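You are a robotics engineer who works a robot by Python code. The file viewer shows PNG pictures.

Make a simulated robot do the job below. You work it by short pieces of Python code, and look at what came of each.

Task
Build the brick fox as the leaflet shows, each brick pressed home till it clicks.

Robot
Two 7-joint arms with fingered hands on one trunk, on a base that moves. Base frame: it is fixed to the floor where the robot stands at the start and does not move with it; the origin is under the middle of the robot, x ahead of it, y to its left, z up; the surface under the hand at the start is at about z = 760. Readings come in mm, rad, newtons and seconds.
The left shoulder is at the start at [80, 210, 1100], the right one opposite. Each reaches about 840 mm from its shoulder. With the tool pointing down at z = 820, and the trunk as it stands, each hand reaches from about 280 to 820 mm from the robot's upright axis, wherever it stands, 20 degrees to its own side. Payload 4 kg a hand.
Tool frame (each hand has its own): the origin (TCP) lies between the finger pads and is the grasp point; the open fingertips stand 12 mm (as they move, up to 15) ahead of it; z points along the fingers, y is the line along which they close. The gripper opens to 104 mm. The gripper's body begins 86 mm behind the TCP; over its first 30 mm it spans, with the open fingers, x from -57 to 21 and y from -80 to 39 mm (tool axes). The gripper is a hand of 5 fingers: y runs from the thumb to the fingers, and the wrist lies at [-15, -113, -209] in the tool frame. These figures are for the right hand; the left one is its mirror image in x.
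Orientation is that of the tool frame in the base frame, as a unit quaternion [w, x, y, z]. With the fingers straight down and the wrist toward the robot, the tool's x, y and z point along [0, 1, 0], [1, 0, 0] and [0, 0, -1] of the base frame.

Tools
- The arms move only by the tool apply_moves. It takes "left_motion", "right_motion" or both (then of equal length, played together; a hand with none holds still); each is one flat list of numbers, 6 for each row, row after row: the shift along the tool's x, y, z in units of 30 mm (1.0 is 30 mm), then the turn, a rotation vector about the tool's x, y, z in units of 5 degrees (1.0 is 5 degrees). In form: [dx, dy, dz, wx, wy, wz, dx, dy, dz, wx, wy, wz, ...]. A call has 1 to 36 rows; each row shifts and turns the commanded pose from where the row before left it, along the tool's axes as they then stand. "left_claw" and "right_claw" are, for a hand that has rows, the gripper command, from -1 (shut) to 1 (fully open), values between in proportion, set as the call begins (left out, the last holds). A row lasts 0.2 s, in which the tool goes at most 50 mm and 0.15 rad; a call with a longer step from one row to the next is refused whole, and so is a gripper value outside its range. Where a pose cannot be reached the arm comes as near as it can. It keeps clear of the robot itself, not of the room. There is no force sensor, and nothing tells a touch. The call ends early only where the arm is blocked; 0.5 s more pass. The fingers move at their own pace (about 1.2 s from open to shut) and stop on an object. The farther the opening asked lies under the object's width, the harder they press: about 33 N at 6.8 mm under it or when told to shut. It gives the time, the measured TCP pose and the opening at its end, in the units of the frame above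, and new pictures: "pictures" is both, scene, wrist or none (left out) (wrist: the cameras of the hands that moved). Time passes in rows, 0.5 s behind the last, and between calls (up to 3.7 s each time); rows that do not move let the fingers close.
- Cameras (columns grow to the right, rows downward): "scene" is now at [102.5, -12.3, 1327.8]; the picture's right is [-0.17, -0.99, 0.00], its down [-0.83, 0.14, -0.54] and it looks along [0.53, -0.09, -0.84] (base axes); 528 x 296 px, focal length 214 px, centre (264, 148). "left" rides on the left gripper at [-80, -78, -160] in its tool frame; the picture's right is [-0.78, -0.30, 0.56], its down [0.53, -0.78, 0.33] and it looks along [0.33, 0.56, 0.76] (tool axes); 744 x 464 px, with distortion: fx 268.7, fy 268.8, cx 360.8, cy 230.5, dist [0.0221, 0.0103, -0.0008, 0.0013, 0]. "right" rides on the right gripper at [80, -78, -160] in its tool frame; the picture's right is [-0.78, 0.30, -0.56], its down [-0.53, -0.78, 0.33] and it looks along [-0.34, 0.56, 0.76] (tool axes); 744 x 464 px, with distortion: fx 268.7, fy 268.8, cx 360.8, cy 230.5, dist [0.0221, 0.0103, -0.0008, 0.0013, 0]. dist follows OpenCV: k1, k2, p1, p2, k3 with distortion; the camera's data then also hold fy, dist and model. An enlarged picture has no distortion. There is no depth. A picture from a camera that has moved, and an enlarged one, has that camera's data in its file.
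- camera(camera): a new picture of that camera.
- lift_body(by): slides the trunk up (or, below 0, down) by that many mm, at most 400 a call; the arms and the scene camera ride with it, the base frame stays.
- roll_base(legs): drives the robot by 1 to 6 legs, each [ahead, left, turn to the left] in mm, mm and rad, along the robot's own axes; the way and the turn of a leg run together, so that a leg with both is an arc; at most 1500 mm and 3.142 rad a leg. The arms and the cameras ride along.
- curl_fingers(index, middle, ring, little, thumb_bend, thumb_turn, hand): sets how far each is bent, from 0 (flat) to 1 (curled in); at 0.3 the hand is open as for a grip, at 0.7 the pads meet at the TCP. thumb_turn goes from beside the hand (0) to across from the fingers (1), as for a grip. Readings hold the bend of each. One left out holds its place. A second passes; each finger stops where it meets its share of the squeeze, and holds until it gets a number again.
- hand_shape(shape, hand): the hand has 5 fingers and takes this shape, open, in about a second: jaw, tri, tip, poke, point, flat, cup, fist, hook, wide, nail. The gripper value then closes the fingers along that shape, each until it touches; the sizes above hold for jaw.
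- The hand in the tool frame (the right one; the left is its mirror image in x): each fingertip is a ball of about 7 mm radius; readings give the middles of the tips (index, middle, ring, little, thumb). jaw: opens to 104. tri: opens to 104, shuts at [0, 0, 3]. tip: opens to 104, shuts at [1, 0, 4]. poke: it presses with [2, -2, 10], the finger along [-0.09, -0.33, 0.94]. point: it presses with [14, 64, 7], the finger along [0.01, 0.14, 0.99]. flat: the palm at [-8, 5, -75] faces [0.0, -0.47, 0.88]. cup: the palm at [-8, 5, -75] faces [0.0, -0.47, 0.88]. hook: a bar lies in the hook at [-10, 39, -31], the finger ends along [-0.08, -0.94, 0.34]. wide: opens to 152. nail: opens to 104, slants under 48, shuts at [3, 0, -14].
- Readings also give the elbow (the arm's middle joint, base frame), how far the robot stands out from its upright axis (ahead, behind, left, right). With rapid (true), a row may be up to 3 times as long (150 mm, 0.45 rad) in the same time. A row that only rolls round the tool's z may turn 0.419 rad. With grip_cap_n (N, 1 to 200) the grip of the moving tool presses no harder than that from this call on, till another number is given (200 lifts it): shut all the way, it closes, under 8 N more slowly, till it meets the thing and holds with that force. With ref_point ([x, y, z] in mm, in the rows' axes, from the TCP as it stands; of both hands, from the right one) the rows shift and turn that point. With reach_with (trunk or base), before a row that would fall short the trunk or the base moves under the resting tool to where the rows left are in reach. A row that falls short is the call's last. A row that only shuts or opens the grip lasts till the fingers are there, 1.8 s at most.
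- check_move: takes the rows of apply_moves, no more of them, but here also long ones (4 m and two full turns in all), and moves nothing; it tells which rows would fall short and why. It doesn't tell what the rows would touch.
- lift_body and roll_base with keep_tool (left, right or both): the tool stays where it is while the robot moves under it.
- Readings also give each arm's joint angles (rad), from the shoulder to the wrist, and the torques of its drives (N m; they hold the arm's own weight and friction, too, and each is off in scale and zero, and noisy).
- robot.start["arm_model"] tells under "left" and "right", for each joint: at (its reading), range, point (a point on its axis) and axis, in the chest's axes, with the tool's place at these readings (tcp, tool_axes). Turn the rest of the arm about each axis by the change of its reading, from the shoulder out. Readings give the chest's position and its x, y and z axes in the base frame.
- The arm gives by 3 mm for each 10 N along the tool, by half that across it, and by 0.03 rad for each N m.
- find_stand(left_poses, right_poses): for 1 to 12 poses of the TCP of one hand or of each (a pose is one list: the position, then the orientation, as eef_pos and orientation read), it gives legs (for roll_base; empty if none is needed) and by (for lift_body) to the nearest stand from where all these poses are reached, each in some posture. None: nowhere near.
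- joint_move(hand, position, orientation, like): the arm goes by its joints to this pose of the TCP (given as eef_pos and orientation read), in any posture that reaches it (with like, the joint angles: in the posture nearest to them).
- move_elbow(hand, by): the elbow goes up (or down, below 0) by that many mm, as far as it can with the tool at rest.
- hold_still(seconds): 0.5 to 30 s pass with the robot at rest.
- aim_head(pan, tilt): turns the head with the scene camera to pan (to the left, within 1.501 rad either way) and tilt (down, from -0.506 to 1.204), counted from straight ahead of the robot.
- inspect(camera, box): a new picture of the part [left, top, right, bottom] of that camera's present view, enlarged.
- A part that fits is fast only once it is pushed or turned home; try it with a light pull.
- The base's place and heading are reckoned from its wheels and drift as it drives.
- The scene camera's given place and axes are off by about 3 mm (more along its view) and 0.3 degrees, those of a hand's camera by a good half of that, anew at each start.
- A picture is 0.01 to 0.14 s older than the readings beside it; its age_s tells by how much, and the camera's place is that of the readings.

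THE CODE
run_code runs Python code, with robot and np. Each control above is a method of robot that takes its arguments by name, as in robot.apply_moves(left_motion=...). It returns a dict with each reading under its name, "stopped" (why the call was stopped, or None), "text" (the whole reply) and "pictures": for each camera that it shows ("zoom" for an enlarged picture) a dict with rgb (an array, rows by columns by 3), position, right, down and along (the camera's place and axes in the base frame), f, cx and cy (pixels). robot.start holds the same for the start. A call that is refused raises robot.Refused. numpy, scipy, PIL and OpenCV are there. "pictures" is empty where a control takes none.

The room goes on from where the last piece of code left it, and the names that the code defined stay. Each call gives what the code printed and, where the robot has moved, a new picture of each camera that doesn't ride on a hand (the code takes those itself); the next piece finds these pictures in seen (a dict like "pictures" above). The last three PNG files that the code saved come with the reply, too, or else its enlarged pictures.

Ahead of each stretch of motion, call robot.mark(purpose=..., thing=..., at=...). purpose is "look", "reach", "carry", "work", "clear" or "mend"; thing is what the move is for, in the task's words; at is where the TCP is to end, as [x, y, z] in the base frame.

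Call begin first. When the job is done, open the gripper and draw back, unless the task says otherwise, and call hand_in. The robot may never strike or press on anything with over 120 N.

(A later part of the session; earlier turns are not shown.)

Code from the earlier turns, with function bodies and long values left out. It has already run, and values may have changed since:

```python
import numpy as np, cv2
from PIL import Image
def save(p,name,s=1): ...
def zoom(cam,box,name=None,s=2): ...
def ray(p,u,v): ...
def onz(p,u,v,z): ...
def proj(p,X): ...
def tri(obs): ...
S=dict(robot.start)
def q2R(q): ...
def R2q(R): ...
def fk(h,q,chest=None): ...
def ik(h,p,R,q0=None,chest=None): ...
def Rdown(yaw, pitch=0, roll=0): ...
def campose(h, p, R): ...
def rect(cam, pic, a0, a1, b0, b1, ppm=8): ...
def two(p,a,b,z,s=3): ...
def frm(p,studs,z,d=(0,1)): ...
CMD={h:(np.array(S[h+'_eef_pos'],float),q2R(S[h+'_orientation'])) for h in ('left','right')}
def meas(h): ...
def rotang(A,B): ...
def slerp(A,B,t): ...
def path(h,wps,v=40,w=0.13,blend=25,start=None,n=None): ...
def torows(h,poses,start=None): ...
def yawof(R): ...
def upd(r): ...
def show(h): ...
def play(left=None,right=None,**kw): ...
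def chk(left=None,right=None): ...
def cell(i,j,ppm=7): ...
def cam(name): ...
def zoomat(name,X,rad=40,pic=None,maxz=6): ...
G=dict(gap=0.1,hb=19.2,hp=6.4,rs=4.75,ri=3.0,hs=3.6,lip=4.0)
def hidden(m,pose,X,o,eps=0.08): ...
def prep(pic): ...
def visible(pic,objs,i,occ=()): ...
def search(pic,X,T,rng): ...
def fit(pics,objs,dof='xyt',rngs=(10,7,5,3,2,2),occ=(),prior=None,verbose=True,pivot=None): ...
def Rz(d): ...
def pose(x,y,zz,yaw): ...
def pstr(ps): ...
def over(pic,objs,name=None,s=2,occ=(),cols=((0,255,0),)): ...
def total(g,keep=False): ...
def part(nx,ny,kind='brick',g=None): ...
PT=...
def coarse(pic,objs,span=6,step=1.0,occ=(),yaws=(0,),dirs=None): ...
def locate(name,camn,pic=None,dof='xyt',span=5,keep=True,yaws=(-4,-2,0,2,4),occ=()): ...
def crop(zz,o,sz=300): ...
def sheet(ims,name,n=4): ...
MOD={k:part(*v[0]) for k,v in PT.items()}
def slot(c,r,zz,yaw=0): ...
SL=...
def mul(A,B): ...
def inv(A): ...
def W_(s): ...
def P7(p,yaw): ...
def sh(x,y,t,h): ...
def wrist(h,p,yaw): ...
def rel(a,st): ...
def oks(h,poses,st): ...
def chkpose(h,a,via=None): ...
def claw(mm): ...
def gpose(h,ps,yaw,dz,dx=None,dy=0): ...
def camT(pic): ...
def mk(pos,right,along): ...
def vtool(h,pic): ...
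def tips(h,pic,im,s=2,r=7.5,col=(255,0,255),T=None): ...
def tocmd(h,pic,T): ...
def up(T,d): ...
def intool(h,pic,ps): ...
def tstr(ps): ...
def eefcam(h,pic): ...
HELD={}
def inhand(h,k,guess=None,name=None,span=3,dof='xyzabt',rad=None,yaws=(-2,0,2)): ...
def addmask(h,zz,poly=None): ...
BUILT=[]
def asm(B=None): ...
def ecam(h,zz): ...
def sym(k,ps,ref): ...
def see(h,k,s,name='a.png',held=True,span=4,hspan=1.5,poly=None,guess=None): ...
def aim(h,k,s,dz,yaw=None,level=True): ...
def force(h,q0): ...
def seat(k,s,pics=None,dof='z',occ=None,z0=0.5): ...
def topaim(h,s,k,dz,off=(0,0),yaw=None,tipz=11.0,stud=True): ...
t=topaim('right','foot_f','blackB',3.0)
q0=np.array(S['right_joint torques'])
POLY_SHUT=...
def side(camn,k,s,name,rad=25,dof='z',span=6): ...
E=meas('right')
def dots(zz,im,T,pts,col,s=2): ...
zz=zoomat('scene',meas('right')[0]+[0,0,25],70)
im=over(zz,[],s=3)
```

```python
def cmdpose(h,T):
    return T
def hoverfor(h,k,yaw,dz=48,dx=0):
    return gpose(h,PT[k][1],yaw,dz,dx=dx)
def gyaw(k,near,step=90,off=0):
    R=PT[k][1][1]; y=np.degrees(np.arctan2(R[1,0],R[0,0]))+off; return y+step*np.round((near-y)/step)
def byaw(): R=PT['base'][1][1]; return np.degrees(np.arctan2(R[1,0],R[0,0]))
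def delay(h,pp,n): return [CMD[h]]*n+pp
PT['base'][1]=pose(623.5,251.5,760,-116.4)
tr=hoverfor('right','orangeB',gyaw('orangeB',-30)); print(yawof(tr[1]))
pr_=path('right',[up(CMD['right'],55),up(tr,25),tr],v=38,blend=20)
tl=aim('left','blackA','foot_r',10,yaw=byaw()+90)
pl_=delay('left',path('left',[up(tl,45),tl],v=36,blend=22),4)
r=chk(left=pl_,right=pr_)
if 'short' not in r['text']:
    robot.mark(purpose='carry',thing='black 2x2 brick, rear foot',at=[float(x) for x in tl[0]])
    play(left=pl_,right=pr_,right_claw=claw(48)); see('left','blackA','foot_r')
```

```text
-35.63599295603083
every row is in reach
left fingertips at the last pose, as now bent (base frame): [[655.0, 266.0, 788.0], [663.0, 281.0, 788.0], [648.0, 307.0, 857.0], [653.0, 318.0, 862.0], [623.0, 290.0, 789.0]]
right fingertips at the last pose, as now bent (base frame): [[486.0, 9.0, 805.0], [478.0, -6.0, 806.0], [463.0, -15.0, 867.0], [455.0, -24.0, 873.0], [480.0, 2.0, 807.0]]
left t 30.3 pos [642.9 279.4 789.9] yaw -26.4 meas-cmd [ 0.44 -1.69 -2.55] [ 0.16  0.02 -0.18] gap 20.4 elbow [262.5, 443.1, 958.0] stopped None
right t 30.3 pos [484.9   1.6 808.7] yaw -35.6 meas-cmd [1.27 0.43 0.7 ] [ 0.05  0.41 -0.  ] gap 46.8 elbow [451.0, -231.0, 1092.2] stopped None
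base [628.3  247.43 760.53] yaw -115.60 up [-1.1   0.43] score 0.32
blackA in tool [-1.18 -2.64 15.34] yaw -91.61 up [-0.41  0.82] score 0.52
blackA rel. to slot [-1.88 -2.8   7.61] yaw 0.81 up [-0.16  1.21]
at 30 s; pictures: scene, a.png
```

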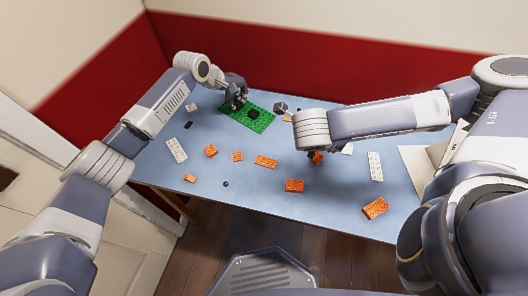

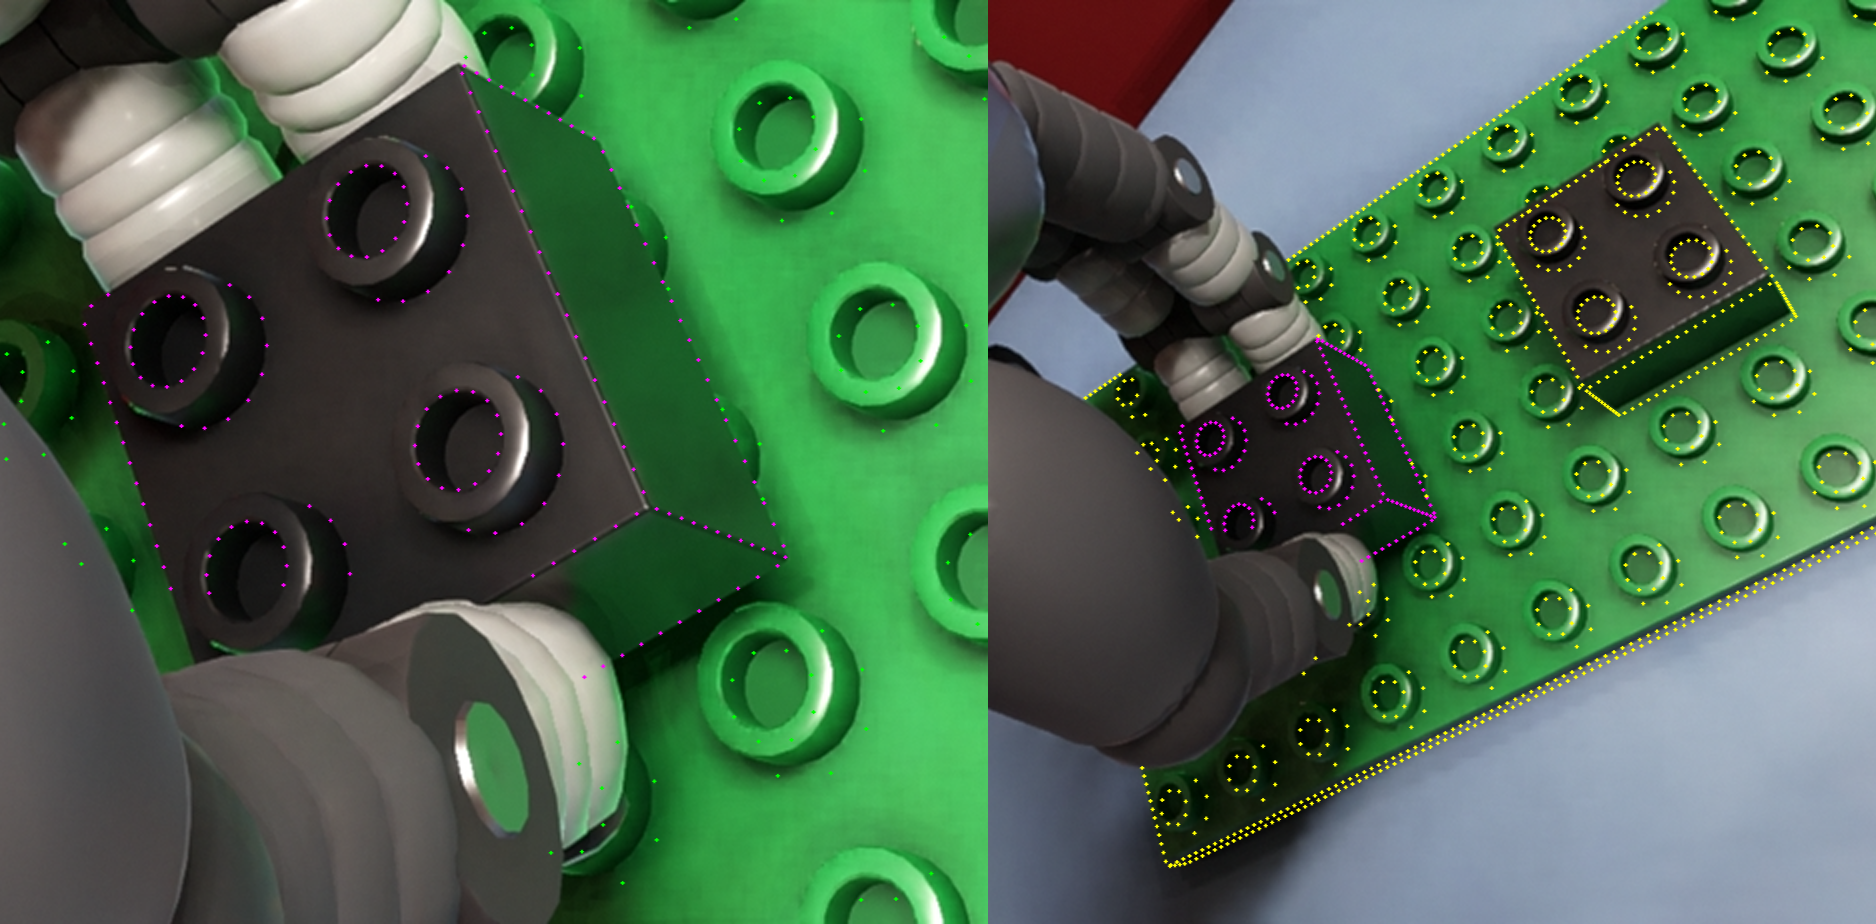

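```python
_addmask=addmask
def addmask(h,zz,poly=None):
    _addmask(h,zz,poly); k=max(1,int(3*zz['f']/268.7)); zz['mask']=cv2.dilate(zz['mask'],np.ones((2*k+1,2*k+1),np.uint8)); return zz
def flat(B): return pose(B[0][0],B[0][1],B[0][2],np.degrees(np.arctan2(B[1][1,0],B[1][0,0])))
def see(h,k,s,name='a.png',held=True,span=7,hspan=1.5,poly=None,guess=None,wide=85):
    pp=ecam(h,cam(h)); T=W_(s); E=meas(h); m=MOD[k]
    hp=mul(E,HELD[h]) if held else T
    rad=max(np.hypot(m['a'],m['b'])+8,20)
    zn=addmask(h,ecam(h,zoomat(h,(hp[0]+T[0])/2+[0,0,m['h']/3],rad,pp)),poly)
    zw=addmask(h,ecam(h,zoomat(h,T[0]*0.5+PT['base'][1][0]*0.5,wide,pp)),poly)
    occ=[]
    if held:
        o=coarse(zn,[(m,hp)],hspan,0.5,yaws=(-2,0,2) if m['kind']!='round' else (0,)) if hspan else [(m,hp)]
        o=fit(zn,o,'xyzabt' if m['kind']!='round' else 'xyzab',rngs=(5,4,3,2,2),verbose=False); hs=fit.score; hp=o[0][1]; HELD[h]=mul(inv(E),hp); occ=o
    else: occ=[(m,T)] if (k,s) not in BUILT else []
    B=flat(PT['base'][1]); B=(np.r_[B[0][:2],760.7],B[1]); A=asm(B)
    A=coarse(zw,A,span,0.5,occ=occ,yaws=(-1.5,-0.75,0,0.75,1.5))
    if not held and occ: occ=[(m,mul(A[0][1],SL[s]))]
    A=fit([zw],A,'xyzt',rngs=(5,4,3),occ=occ,verbose=False,pivot=T[0]); A=fit([zw],A,'xyzabt',rngs=(3,2),occ=occ,verbose=False,pivot=T[0]); A=fit([zn,zw],A,'xyzabt',rngs=(4,3,2,2),occ=occ,verbose=False,pivot=T[0])
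    PT['base'][1]=A[0][1]; T=W_(s); see.bs=fit.score; print('base',pstr(A[0][1]),'score %.2f'%fit.score)
    see.zn=zn; see.zw=zw
    if held:
        e=mul(inv(T),sym(k,hp,T)); see.hs=hs; print(k,'in tool',tstr(HELD[h]),'score %.2f'%hs); print(k,'rel. to slot',pstr(e))
    else:
        e=seat(k,s); occ=[(m,mul(T,e))]; A=[x for x,(kk,ss) in zip(A,[(0,0)]+BUILT) if ss!=s]
    if name:
        Image.fromarray(np.hstack([over(zn,occ+A,cols=[(255,0,255)]*len(occ)+[(0,255,255)]*len(A),s=2)[:,250:-250],over(zw,occ+A,cols=[(255,0,255)]*len(occ)+[(255,255,0)]*len(A),s=2)[:,300:-300]])).save(name)
    return e
see('left','blackA','foot_r');
```

```text
base [629.05 247.05 760.18] yaw -115.60 up [ 0.08 -0.13] score 0.55
blackA in tool [-1.18 -2.65 15.38] yaw -91.66 up [-0.38  0.87] score 0.52
blackA rel. to slot [-1.9  -3.98  7.86] yaw 0.85 up [-0.18 -0.03]
at 30 s; pictures: a.png
```

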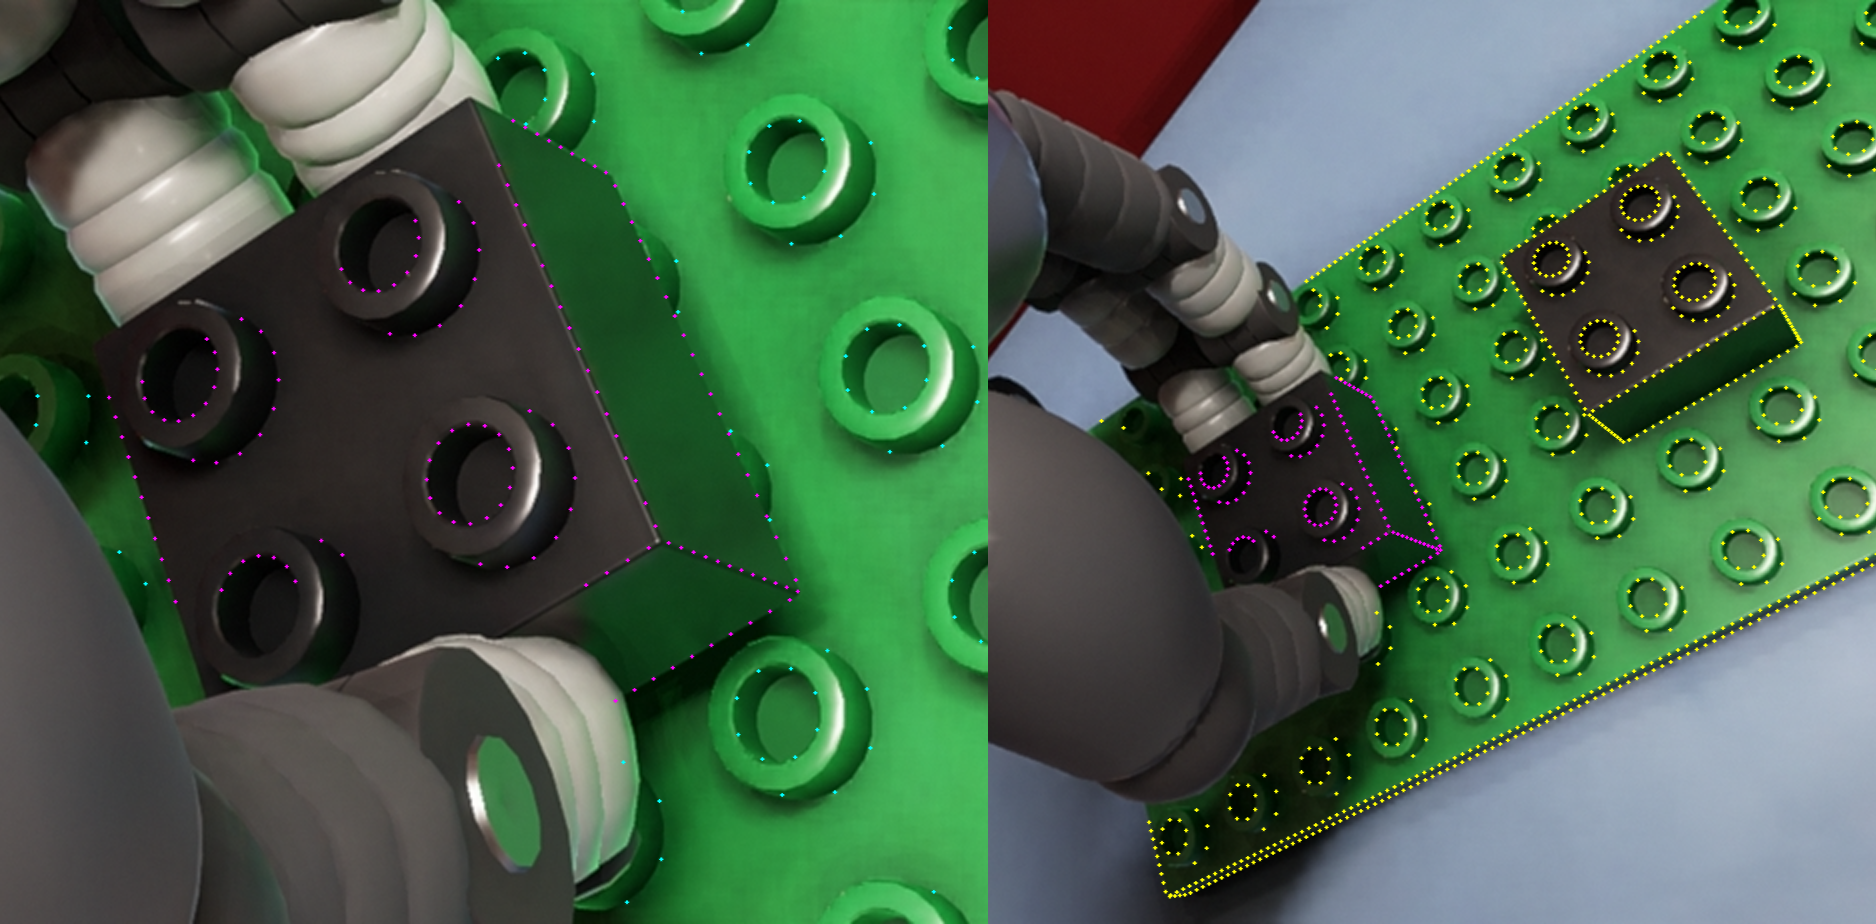

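```python
def err(e,k=None):
    y=np.degrees(np.arctan2(e[1][1,0],e[1][0,0])); m=MOD[k] if k else None
    r=0 if (m is None or m['kind']=='round') else max(m['a'],m['b'])-8
    return np.hypot(*e[0][:2])+abs(np.radians(y))*r
def lineup(h,k,s,thing,dz=5.2,**kw):
    t=aim(h,k,s,dz); robot.mark(purpose='carry',thing=thing,at=[float(x) for x in t[0]])
    play(**{h:path(h,[t],n=2)}); return see(h,k,s,span=3,**kw)
Q0={}
def press(h,k,s,thing,dz,n=4,**kw):
    t=aim(h,k,s,dz); robot.mark(purpose='work',thing=thing,at=[float(x) for x in t[0]]); Q0[h]=np.array(S[h+'_joint torques'])
    play(**{h:path(h,[t],n=n)}); print('force',force(h,Q0[h])); e=see(h,k,s,span=3,hspan=2.5,**kw); seat(k,s); return e
e=lineup('left','blackA','foot_r','black 2x2 brick, rear foot')
if err(e,'blackA')<0.9: press('left','blackA','foot_r','black 2x2 brick, rear foot',-9,n=5)
```

```text
left t 31.2 pos [646.7 277.  788.7] yaw -26.8 meas-cmd [ 1.5  -0.58 -1.08] [-0.13  0.26  0.26] gap 20.4 elbow [261.1, 440.4, 960.6] stopped None
base [630.23 247.76 761.09] yaw -115.52 up [ 0.19 -0.02] score 0.55
blackA in tool [-1.2  -2.65 15.35] yaw -91.60 up [-0.37  0.85] score 0.54
blackA rel. to slot [-0.14 -0.28  5.88] yaw 0.30 up [-0.24  0.02]
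left t 32.3 pos [645.6 276.9 783. ] yaw -27.3 meas-cmd [ 0.29 -0.36  8.1 ] [-0.13 -0.16  0.05] gap 20.9 elbow [263.4, 438.4, 954.3] stopped None
force (array([-2.58,  1.29, 12.52]), np.float64(10.5))
base [628.65 247.82 762.05] yaw -115.40 up [0.14 0.1 ] score 0.56
blackA in tool [-1.38 -2.87 14.73] yaw -92.13 up [-0.07  0.87] score 0.56
blackA rel. to slot [-0.17  0.18 -0.15] yaw 0.20 up [-0.02 -0.27]
seat blackA [ 0.   -0.    0.26] yaw -0.00 up [-0.  0.] score 0.46
at 32 s; pictures: scene, a.png
```

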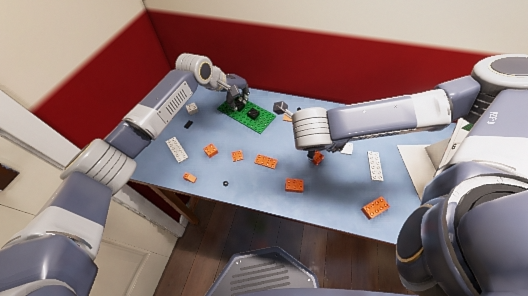

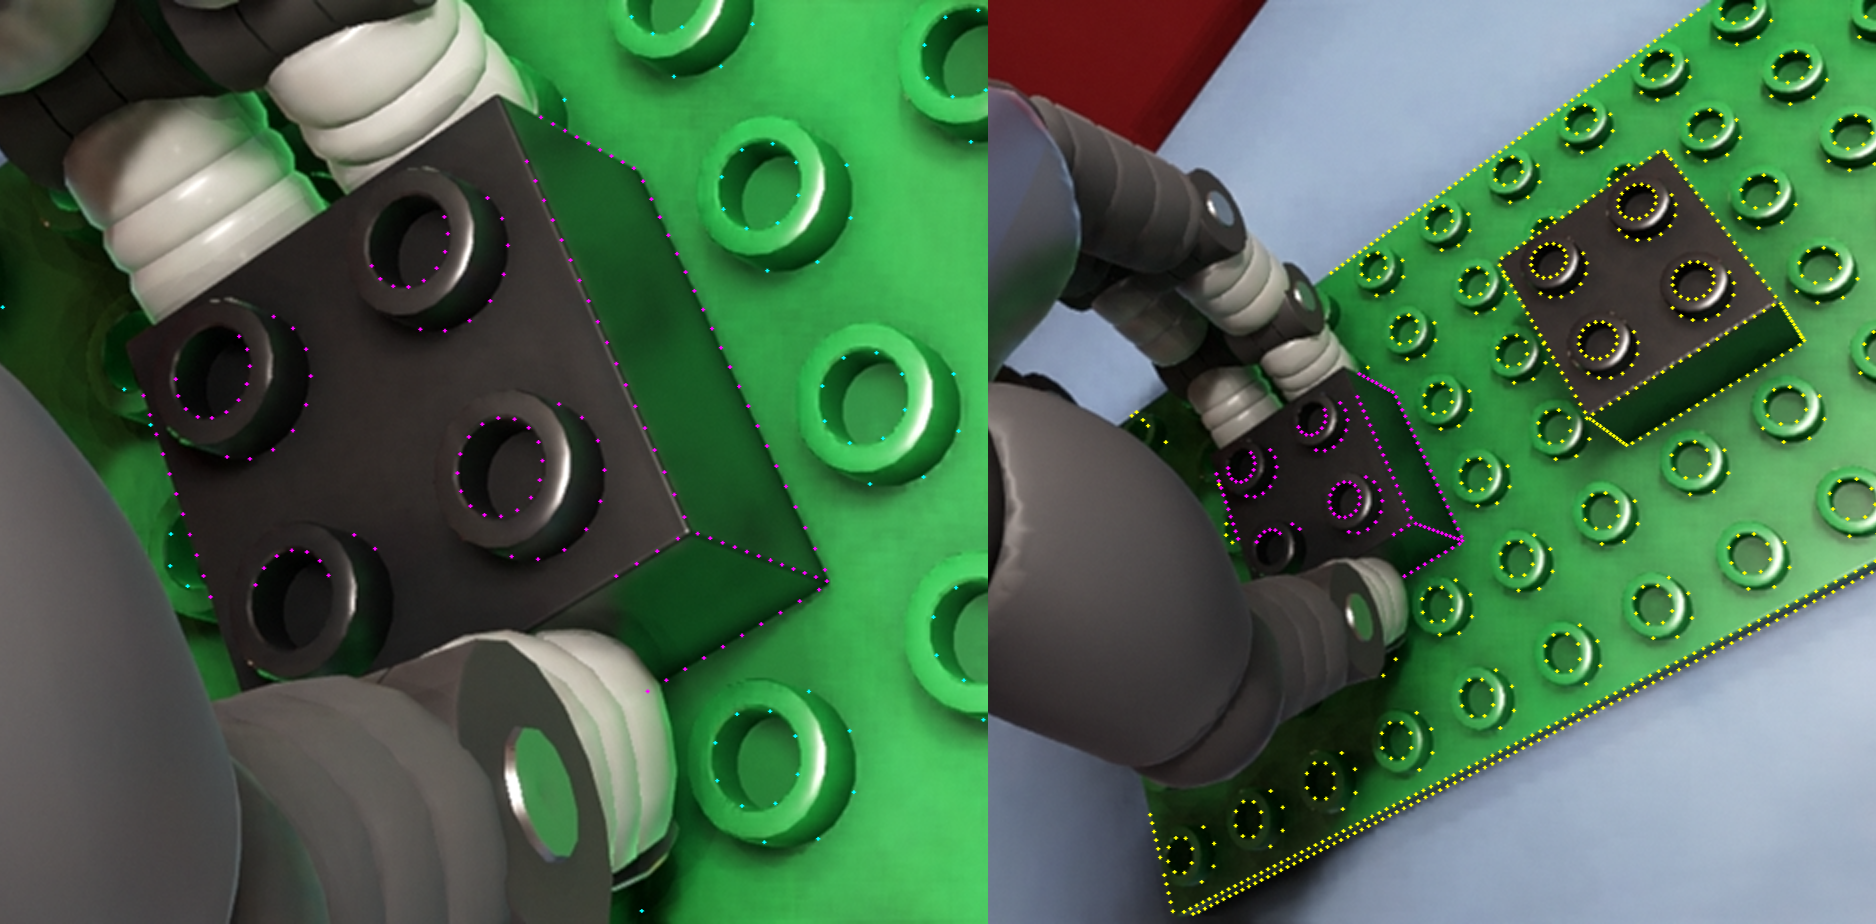

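```python
def more(h,k,s,d,n=2,**kw):
    play(**{h:path(h,[up(CMD[h],-d)],n=n)}); print('force',force(h,Q0[h])); e=see(h,k,s,span=3,**kw)
    if kw.get('held',True): e=seat(k,s)
    return e
more('left','blackA','foot_r',7); side('scene','blackA','foot_r','b.png',30); seat('blackB','foot_f',[see.zw]);
```

```text
left t 33.0 pos [645.8 276.9 782.8] yaw -27.3 meas-cmd [ 0.49 -0.36 14.9 ] [ 0.02 -0.2   0.05] gap 20.9 elbow [265.6, 438.2, 957.7] stopped None
force (array([-6.44,  2.14, 25.4 ]), np.float64(20.8))
base [628.71 247.85 761.97] yaw -115.41 up [ 0.06 -0.02] score 0.56
blackA in tool [-1.42 -2.97 14.69] yaw -92.14 up [0.11 1.  ] score 0.56
blackA rel. to slot [-0.22  0.22 -0.3 ] yaw 0.22 up [-0.18 -0.08]
seat blackA [ 0.  -0.   0.3] yaw -0.00 up [-0.  0.] score 0.43
scene base [631.66 251.1  756.3 ] yaw -115.25 up [0. 0.] 0.54
seat blackA [0.   0.   0.08] yaw -0.00 up [0. 0.] score 0.47
seat blackB [ 0.   -0.    0.03] yaw -0.00 up [-0.  0.] score 0.57
at 33 s; pictures: scene, a.png, b.png
```

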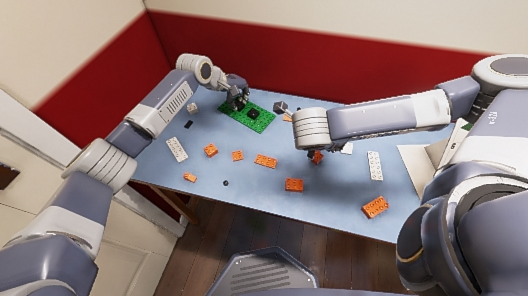

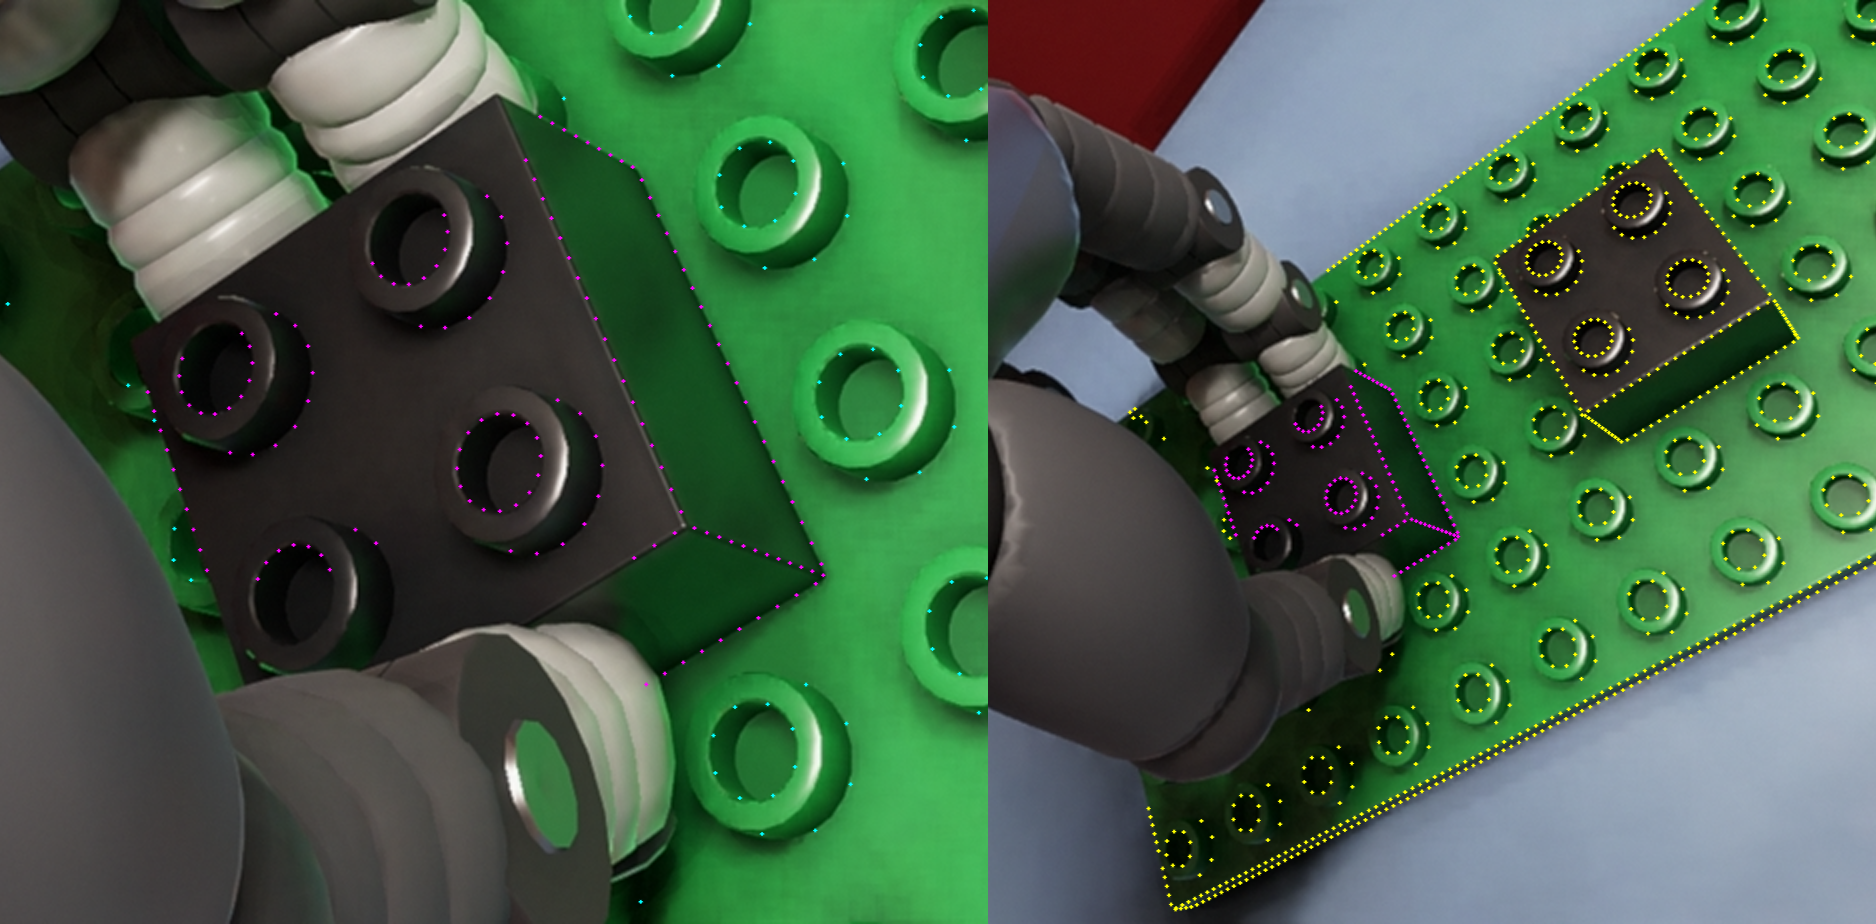

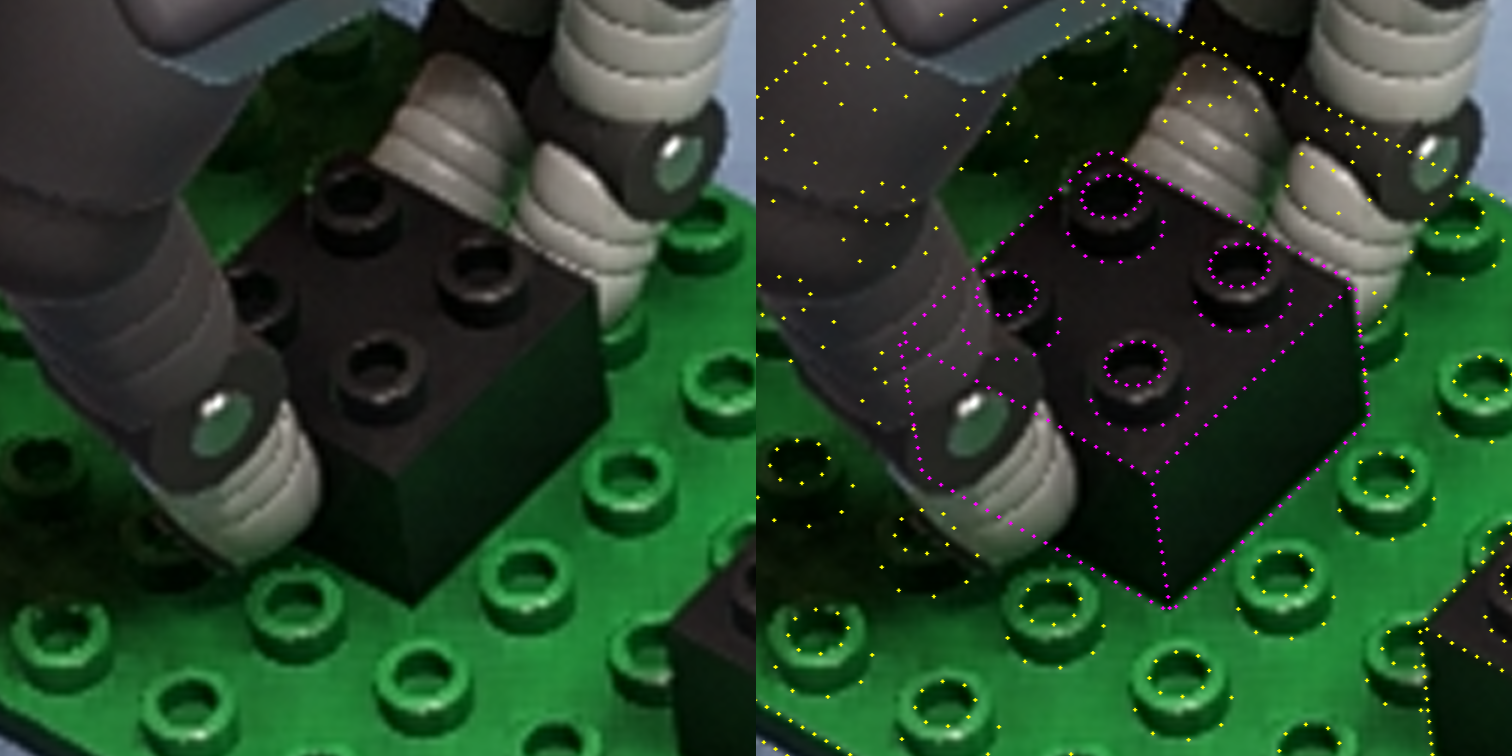

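```python
def look(h,k,name=None,span=6,poly=None):
    pp=ecam(h,cam(h)); m=MOD[k]; ps=PT[k][1]; ps=(np.r_[ps[0][:2],760.7],ps[1])
    zz=ecam(h,zoomat(h,ps[0]+[0,0,m['h']/2],np.hypot(m['a'],m['b'])+10,pp))
    if poly is not None: addmask(h,zz,poly)
    rd=m['kind']=='round'
    o=coarse(zz,[(m,ps)],span,0.5,yaws=(0,) if rd else (-3,-1.5,0,1.5,3)); o=fit(zz,o,'xy' if rd else 'xyt',rngs=(6,4,3),verbose=False)
    o=fit(zz,o,'xyz' if rd else 'xyzt',rngs=(4,3,2,2),verbose=False,prior={'z':0.25} if rd else None)
    look.moved=np.linalg.norm(o[0][1][0][:2]-ps[0][:2]); look.score=fit.score
    print(h,k,pstr(o[0][1]),'moved %.1f score %.2f'%(look.moved,fit.score)); PT[k][1]=o[0][1]
    if name: over(zz,o,name)
    look.zz=zz; return o[0][1]
def tocmd(h,T):
    E=meas(h); c,C=CMD[h]; return (c+T[0]-E[0],T[1]@E[1].T@C)
def grab(h,k,yaw,dz=17.0,dx=0,dy=0):
    G_=gpose(h,PT[k][1],yaw,dz,dx=dx,dy=dy); HELD[h]=mul(inv(G_),PT[k][1]); return tocmd(h,G_)
look('right','orangeB','b.png')
if look.score>0.35:
    tr=grab('right','orangeB',gyaw('orangeB',-35),dy=0.5)
    robot.mark(purpose='clear',thing='black 2x2 brick, rear foot',at=[float(x) for x in up(CMD['left'],40)[0]])
    play(left=path('left',[up(CMD['left'],14)],n=3),right=path('right',[tr],n=3))
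    look('right','orangeB',span=3); print(tstr(mul(inv(meas('right')),PT['orangeB'][1])))
    if look.score>0.35:
        play(left=[CMD['left']]+path('left',[up(CMD['left'],26)],n=3),right=[CMD['right']],left_claw=claw(46),right_claw=-1)
        see('left','blackA','foot_r',held=False); inhand('right','orangeB',name='b.png')
```

```text
right orangeB [483.11  -1.3  759.69] yaw 143.98 up [0. 0.] moved 2.5 score 0.55
left t 34.2 pos [644.7 276.7 782.7] yaw -27.3 meas-cmd [-0.61 -0.56  0.8 ] [0.2  0.17 0.05] gap 20.7 elbow [263.1, 437.7, 962.5] stopped None
right t 34.2 pos [483.2  -0.4 776.4] yaw -36.2 meas-cmd [-1.44  0.03  1.01] [ 0.1   0.05 -0.14] gap 46.8 elbow [450.4, -225.6, 1078.2] stopped None
right orangeB [482.98  -0.26 760.66] yaw 144.00 up [0. 0.] moved 1.0 score 0.56
[-0.05 -0.27 15.74] yaw -90.15 up [0.1  0.05]
left t 36.4 pos [645.  276.7 808.1] yaw -27.3 meas-cmd [-0.31 -0.56  0.2 ] [0.2  0.17 0.05] gap 46.3 elbow [268.4, 439.9, 969.1] stopped None
right t 36.4 pos [483.2  -0.3 776.2] yaw -36.2 meas-cmd [-1.44  0.13  0.81] [ 0.1   0.05 -0.14] gap 22.3 elbow [450.4, -225.6, 1078.2] stopped None
base [627.92 247.46 761.88] yaw -115.28 up [ 0.12 -0.14] score 0.54
seat blackA [-0.   -0.    0.22] yaw -0.00 up [-0.  0.] score 0.47
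right orangeB in tool [ 0.22 -0.68 15.32] yaw -89.88 up [0.08 0.79] score 0.46
at 36 s; pictures: scene, a.png, b.png
```

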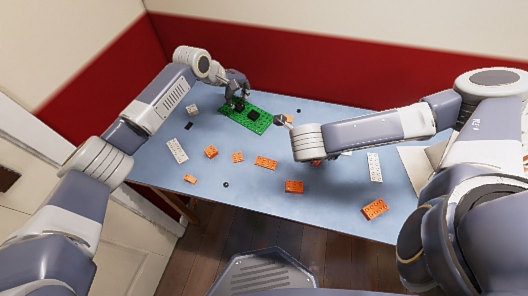

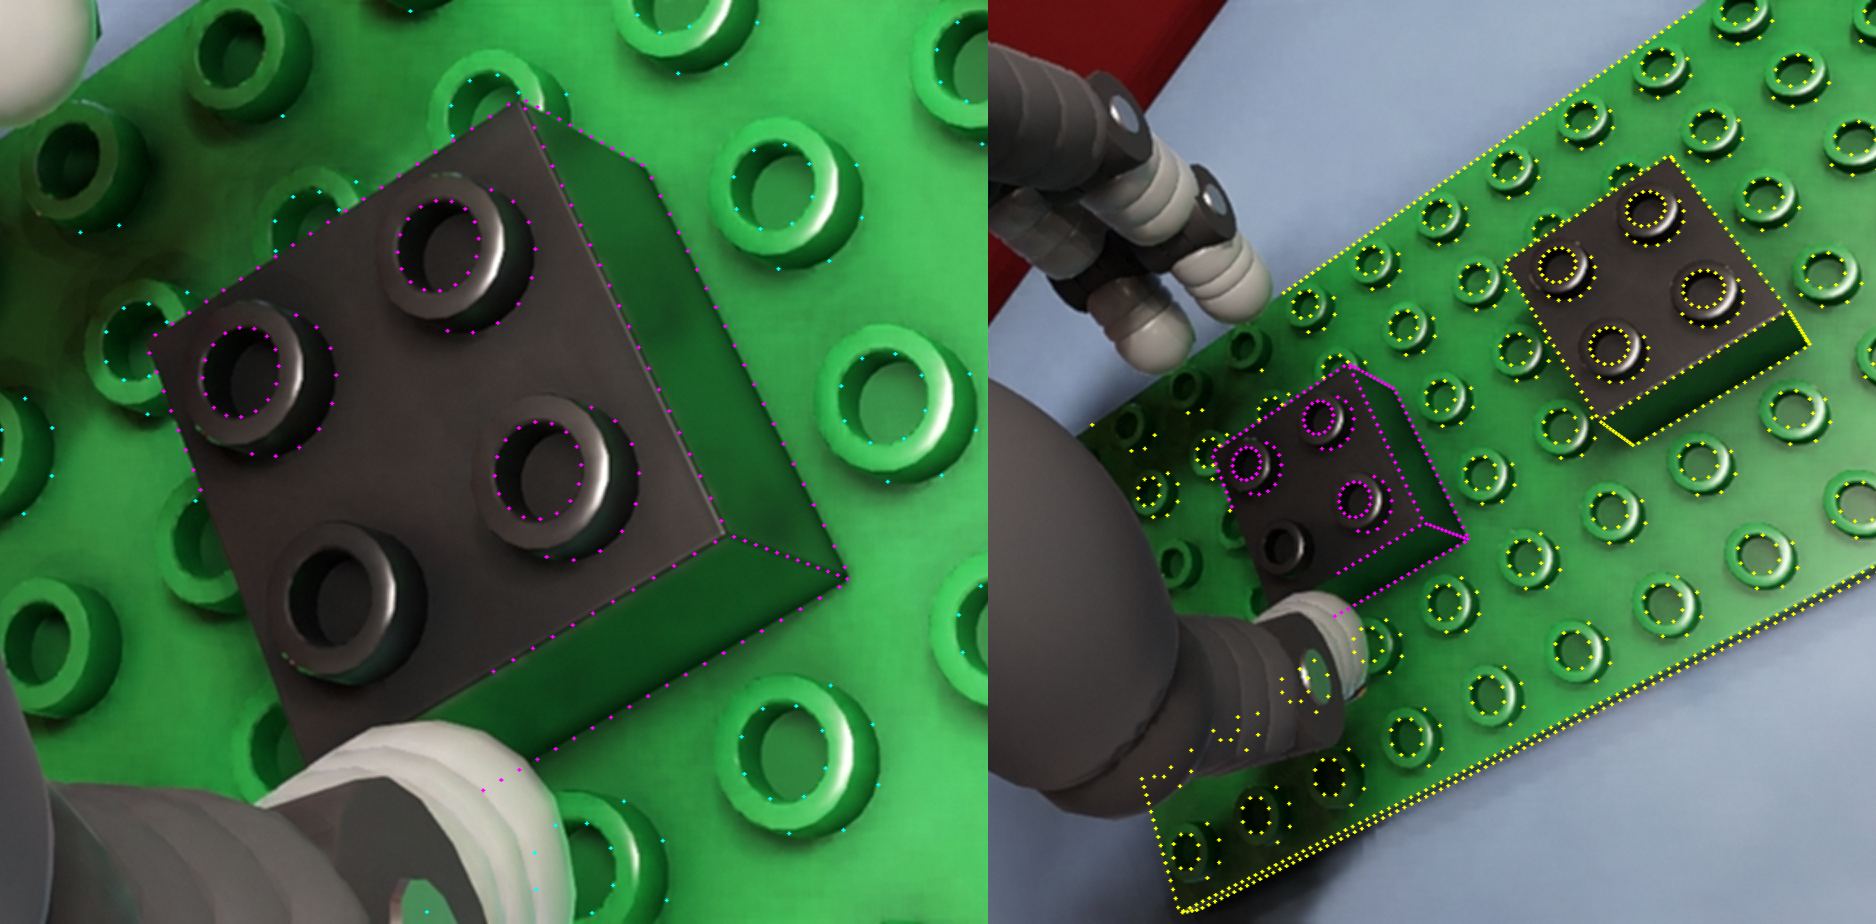

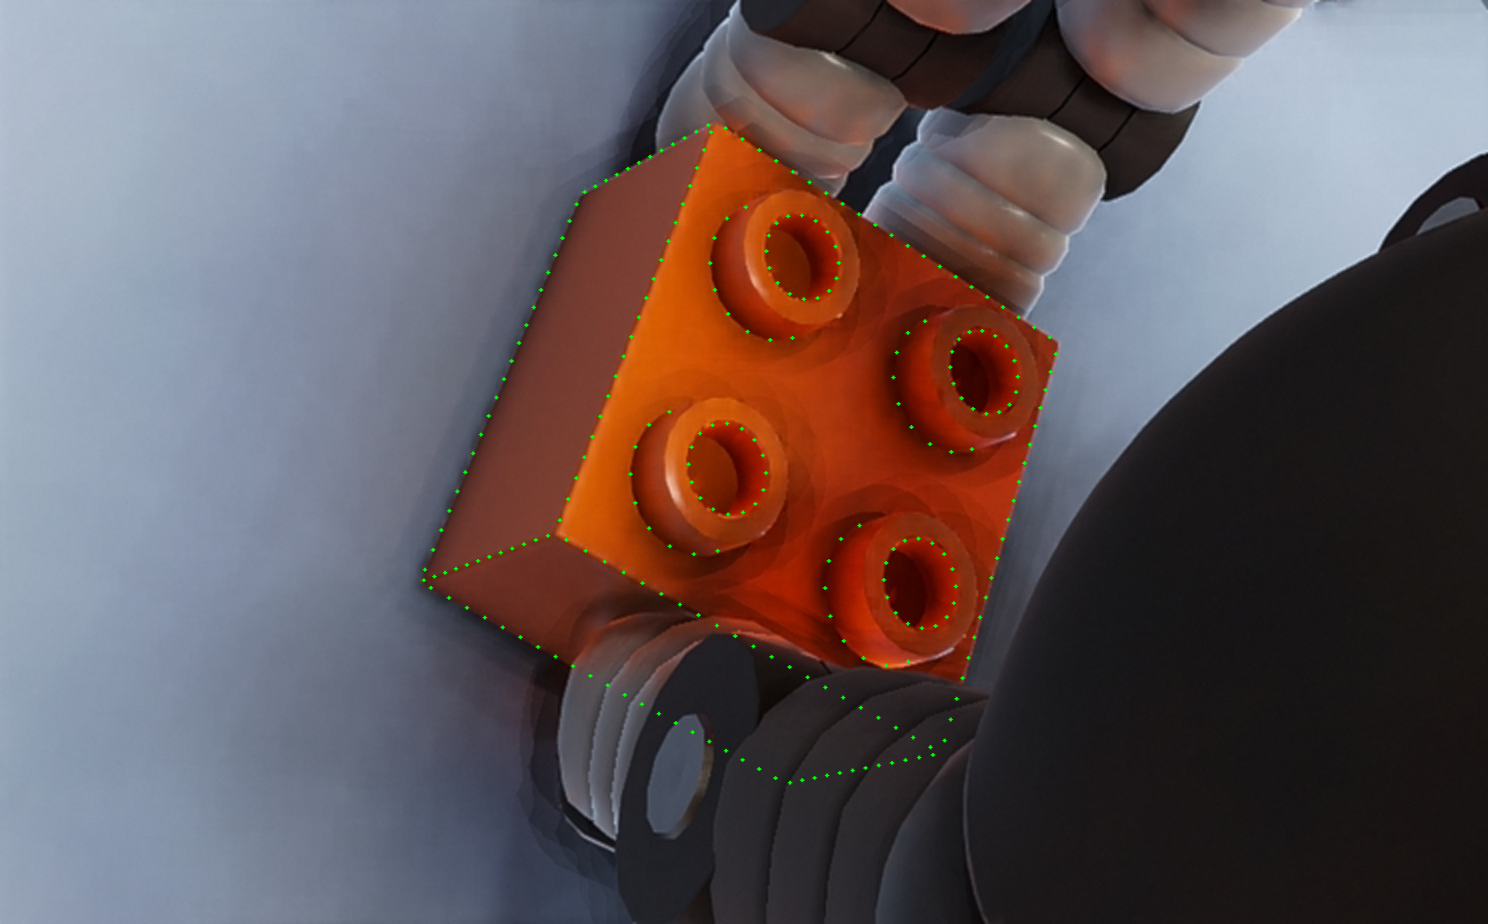

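```python
BUILT.append(('blackA','foot_r'))
def audit(camn,items=None,rad=None,name=None,span=7,center=None,dof='z'):
    """fit the base plate alone, then each part's height over its place"""
    pp=cam(camn); keep=PT['base'][1]; items=items or BUILT
    c=np.mean([W_(s)[0] for k,s in items],0) if center is None else center
    zz=zoomat(camn,c+[0,0,5],rad or 50,pp)
    if camn!='scene': zz=ecam(camn,zz)
    B=flat(keep); A=asm((np.r_[B[0][:2],760.5],B[1])); A=coarse(zz,A,span,0.5,yaws=(-1,0,1)); A=fit(zz,A,'xyzt',rngs=(4,3,2),verbose=False)
    b=fit(zz,A[:1],'xyzt' if camn=='scene' else 'xyzabt',rngs=(2,2,2),occ=A[1:],verbose=False); print(camn,'base',pstr(b[0][1]),'%.2f'%fit.score); PT['base'][1]=b[0][1]
    out={s:seat(k,s,[zz],dof) for k,s in items}
    if name: over(zz,asm(),name,s=3 if camn=='scene' else 2,cols=[(255,255,0)]+[(0,255,255)]*30)
    PT['base'][1]=keep; audit.zz=zz; return out
audit('scene',name='a.png'); audit('scene'); audit('left',rad=45); audit('left',[('blackA','foot_r')],rad=30); audit('left',[('blackB','foot_f')],rad=30);
```

```text
scene base [631.04 250.6  756.14] yaw -115.13 up [0. 0.] 0.55
seat blackB [0. 0. 0.] yaw -0.00 up [0. 0.] score 0.65
seat blackA [0.  0.  0.2] yaw -0.00 up [0. 0.] score 0.57
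scene base [631.04 250.6  756.14] yaw -115.13 up [0. 0.] 0.55
seat blackB [0. 0. 0.] yaw 0.00 up [0. 0.] score 0.65
seat blackA [0.  0.  0.2] yaw 0.00 up [0. 0.] score 0.57
left base [627.88 247.45 762.07] yaw -115.26 up [ 0.28 -0.16] 0.46
seat blackB [ 0.    0.   -0.12] yaw 0.00 up [ 0. -0.] score 0.50
seat blackA [ 0.    0.   -0.03] yaw 0.00 up [ 0. -0.] score 0.49
left base [627.83 247.4  762.24] yaw -115.27 up [ 0.28 -0.09] 0.37
seat blackA [-0.    0.   -0.02] yaw -0.00 up [-0.  0.] score 0.42
left base [627.94 247.43 762.  ] yaw -115.25 up [ 0.17 -0.17] 0.45
seat blackB [ 0.    0.   -0.05] yaw 0.00 up [ 0. -0.] score 0.42
at 36 s; pictures: a.png
```

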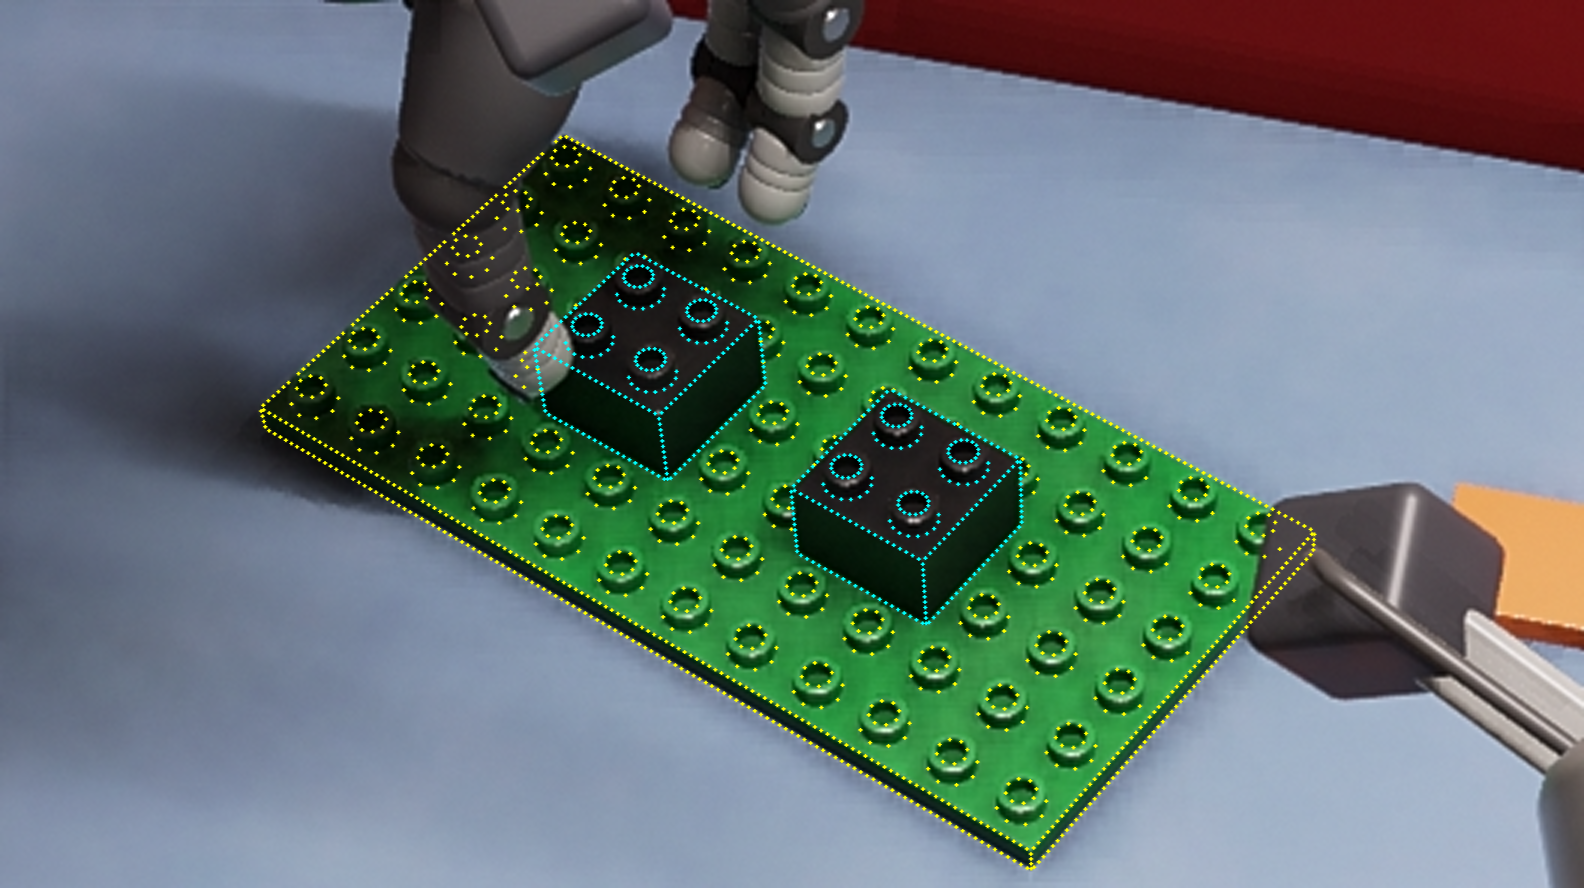

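```python
tl=hoverfor('left','orangeA',gyaw('orangeA',-35),dz=46)
pl_=path('left',[up(CMD['left'],18),up(tl,15),tl],v=38,blend=14); pr_=path('right',[up(CMD['right'],45)],n=4)
r=chk(left=pl_,right=pr_)
def pick(h,k,thing,yaw,dz=17.5,dx=0,dy=0.5,other=None,cl=-1,name='b.png',**kw):
    look(h,k)
    if look.score<0.3 or look.moved>7: over(look.zz,[(MOD[k],PT[k][1])],name); print('NOT FOUND'); return False
    t=grab(h,k,gyaw(k,yaw),dz,dx,dy); robot.mark(purpose='reach',thing=thing,at=[float(x) for x in t[0]])
    play(**{h:path(h,[t],n=3)}); look(h,k,span=3); HELD[h]=mul(inv(meas(h)),PT[k][1]); print(' before closing',tstr(HELD[h]))
    if look.score<0.25 or look.moved>4: over(look.zz,[(MOD[k],PT[k][1])],name); print('NOT THERE'); return False
    play(**{h:[CMD[h]],h+'_claw':cl},**kw); inhand(h,k,name=name); return fit.score>0.25
def carry(h,k,s,thing,yaw,lift=35,dz=10,other=None,wait=0,via=(),name='a.png',**kw):
    t=aim(h,k,s,dz,yaw=yaw); top=max(t[0][2]+lift*0.6,CMD[h][0][2]+lift,CLEAR()+HELD[h][0][2]+12)
    a=CMD[h]; pp=delay(h,path(h,[(np.r_[a[0][:2],min(top,a[0][2]+45)],a[1])]+list(via)+[(np.r_[t[0][:2]+(a[0][:2]-t[0][:2])*0.25,top],slerp(a[1],t[1],0.8)),(np.r_[t[0][:2],top],t[1]),t],v=38,blend=16),wait)
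    d={h:pp}; d.update(other or {}); r=chk(**d)
    if 'short' in r['text']: return None
    robot.mark(purpose='carry',thing=thing,at=[float(x) for x in t[0]]); play(**d,**kw); return see(h,k,s,name=name)
def CLEAR(): return max([PT['base'][1][0][2]+10.6]+[W_(s)[0][2]+MOD[k]['h']+4.2 for k,s in BUILT])
if 'short' not in r['text']:
    robot.mark(purpose='reach',thing='orange 2x2 brick',at=[float(x) for x in tl[0]]); play(left=pl_,right=pr_)
    if pick('left','orangeA','orange 2x2 brick',-40): e=carry('left','orangeA','leg_r','orange 2x2 brick, rear leg',byaw()+90)
```

```text
every row is in reach
left fingertips at the last pose, as now bent (base frame): [[468.0, 295.0, 802.0], [479.0, 308.0, 802.0], [461.0, 344.0, 861.0], [467.0, 354.0, 867.0], [426.0, 341.0, 803.0]]
right fingertips at the last pose, as now bent (base frame): [[506.0, -4.0, 817.0], [495.0, -18.0, 817.0], [464.0, -17.0, 885.0], [456.0, -26.0, 890.0], [467.0, 12.0, 818.0]]
left t 38.4 pos [450.7 320.5 805.1] yaw -39.8 meas-cmd [ 0.23 -0.25 -0.9 ] [-0.15  0.06  0.02] gap 46.3 elbow [109.7, 502.2, 897.9] stopped None
right t 38.4 pos [483.6  -0.5 820.2] yaw -36.2 meas-cmd [-1.04 -0.07 -0.19] [ 0.1   0.05 -0.14] gap 22.3 elbow [450.0, -228.7, 1107.8] stopped None
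left orangeA [450.05 320.07 760.44] yaw 140.18 up [0. 0.] moved 0.8 score 0.54
left t 39.4 pos [450.6 320.  778.6] yaw -39.8 meas-cmd [ 0.39  0.   -0.24] [-0.3   0.11 -0.  ] gap 46.3 elbow [102.2, 496.5, 886.3] stopped None
left orangeA [450.3  320.09 761.08] yaw 140.24 up [0. 0.] moved 0.3 score 0.60
 before closing [-0.07 -0.3  17.52] yaw -90.08 up [-0.15  0.06]
left t 41.1 pos [450.6 320.2 778.8] yaw -39.8 meas-cmd [ 0.39  0.2  -0.04] [-0.3   0.11 -0.  ] gap 20.2 elbow [102.2, 496.5, 886.3] stopped None
left orangeA in tool [-0.91 -2.13 17.59] yaw -86.21 up [-0.37  0.43] score 0.50
every row is in reach
left fingertips at the last pose, as now bent (base frame): [[657.0, 260.0, 811.0], [663.0, 274.0, 811.0], [646.0, 302.0, 876.0], [649.0, 313.0, 882.0], [624.0, 284.0, 812.0]]
left t 43.4 pos [643.1 275.5 815.8] yaw -21.5 meas-cmd [-0.44 -0.78  0.65] [ 0.05  0.16 -0.02] gap 19.6 elbow [264.4, 441.5, 972.1] stopped None
base [628.37 248.32 761.25] yaw -115.33 up [0.15 0.01] score 0.54
orangeA in tool [-3.34 -1.94 17.81] yaw -90.00 up [1.67 1.9 ] score 0.58
orangeA rel. to slot [ 4.64 -0.11 11.17] yaw 3.87 up [-1.73  1.65]
at 43 s; pictures: scene, b.png, a.png
```

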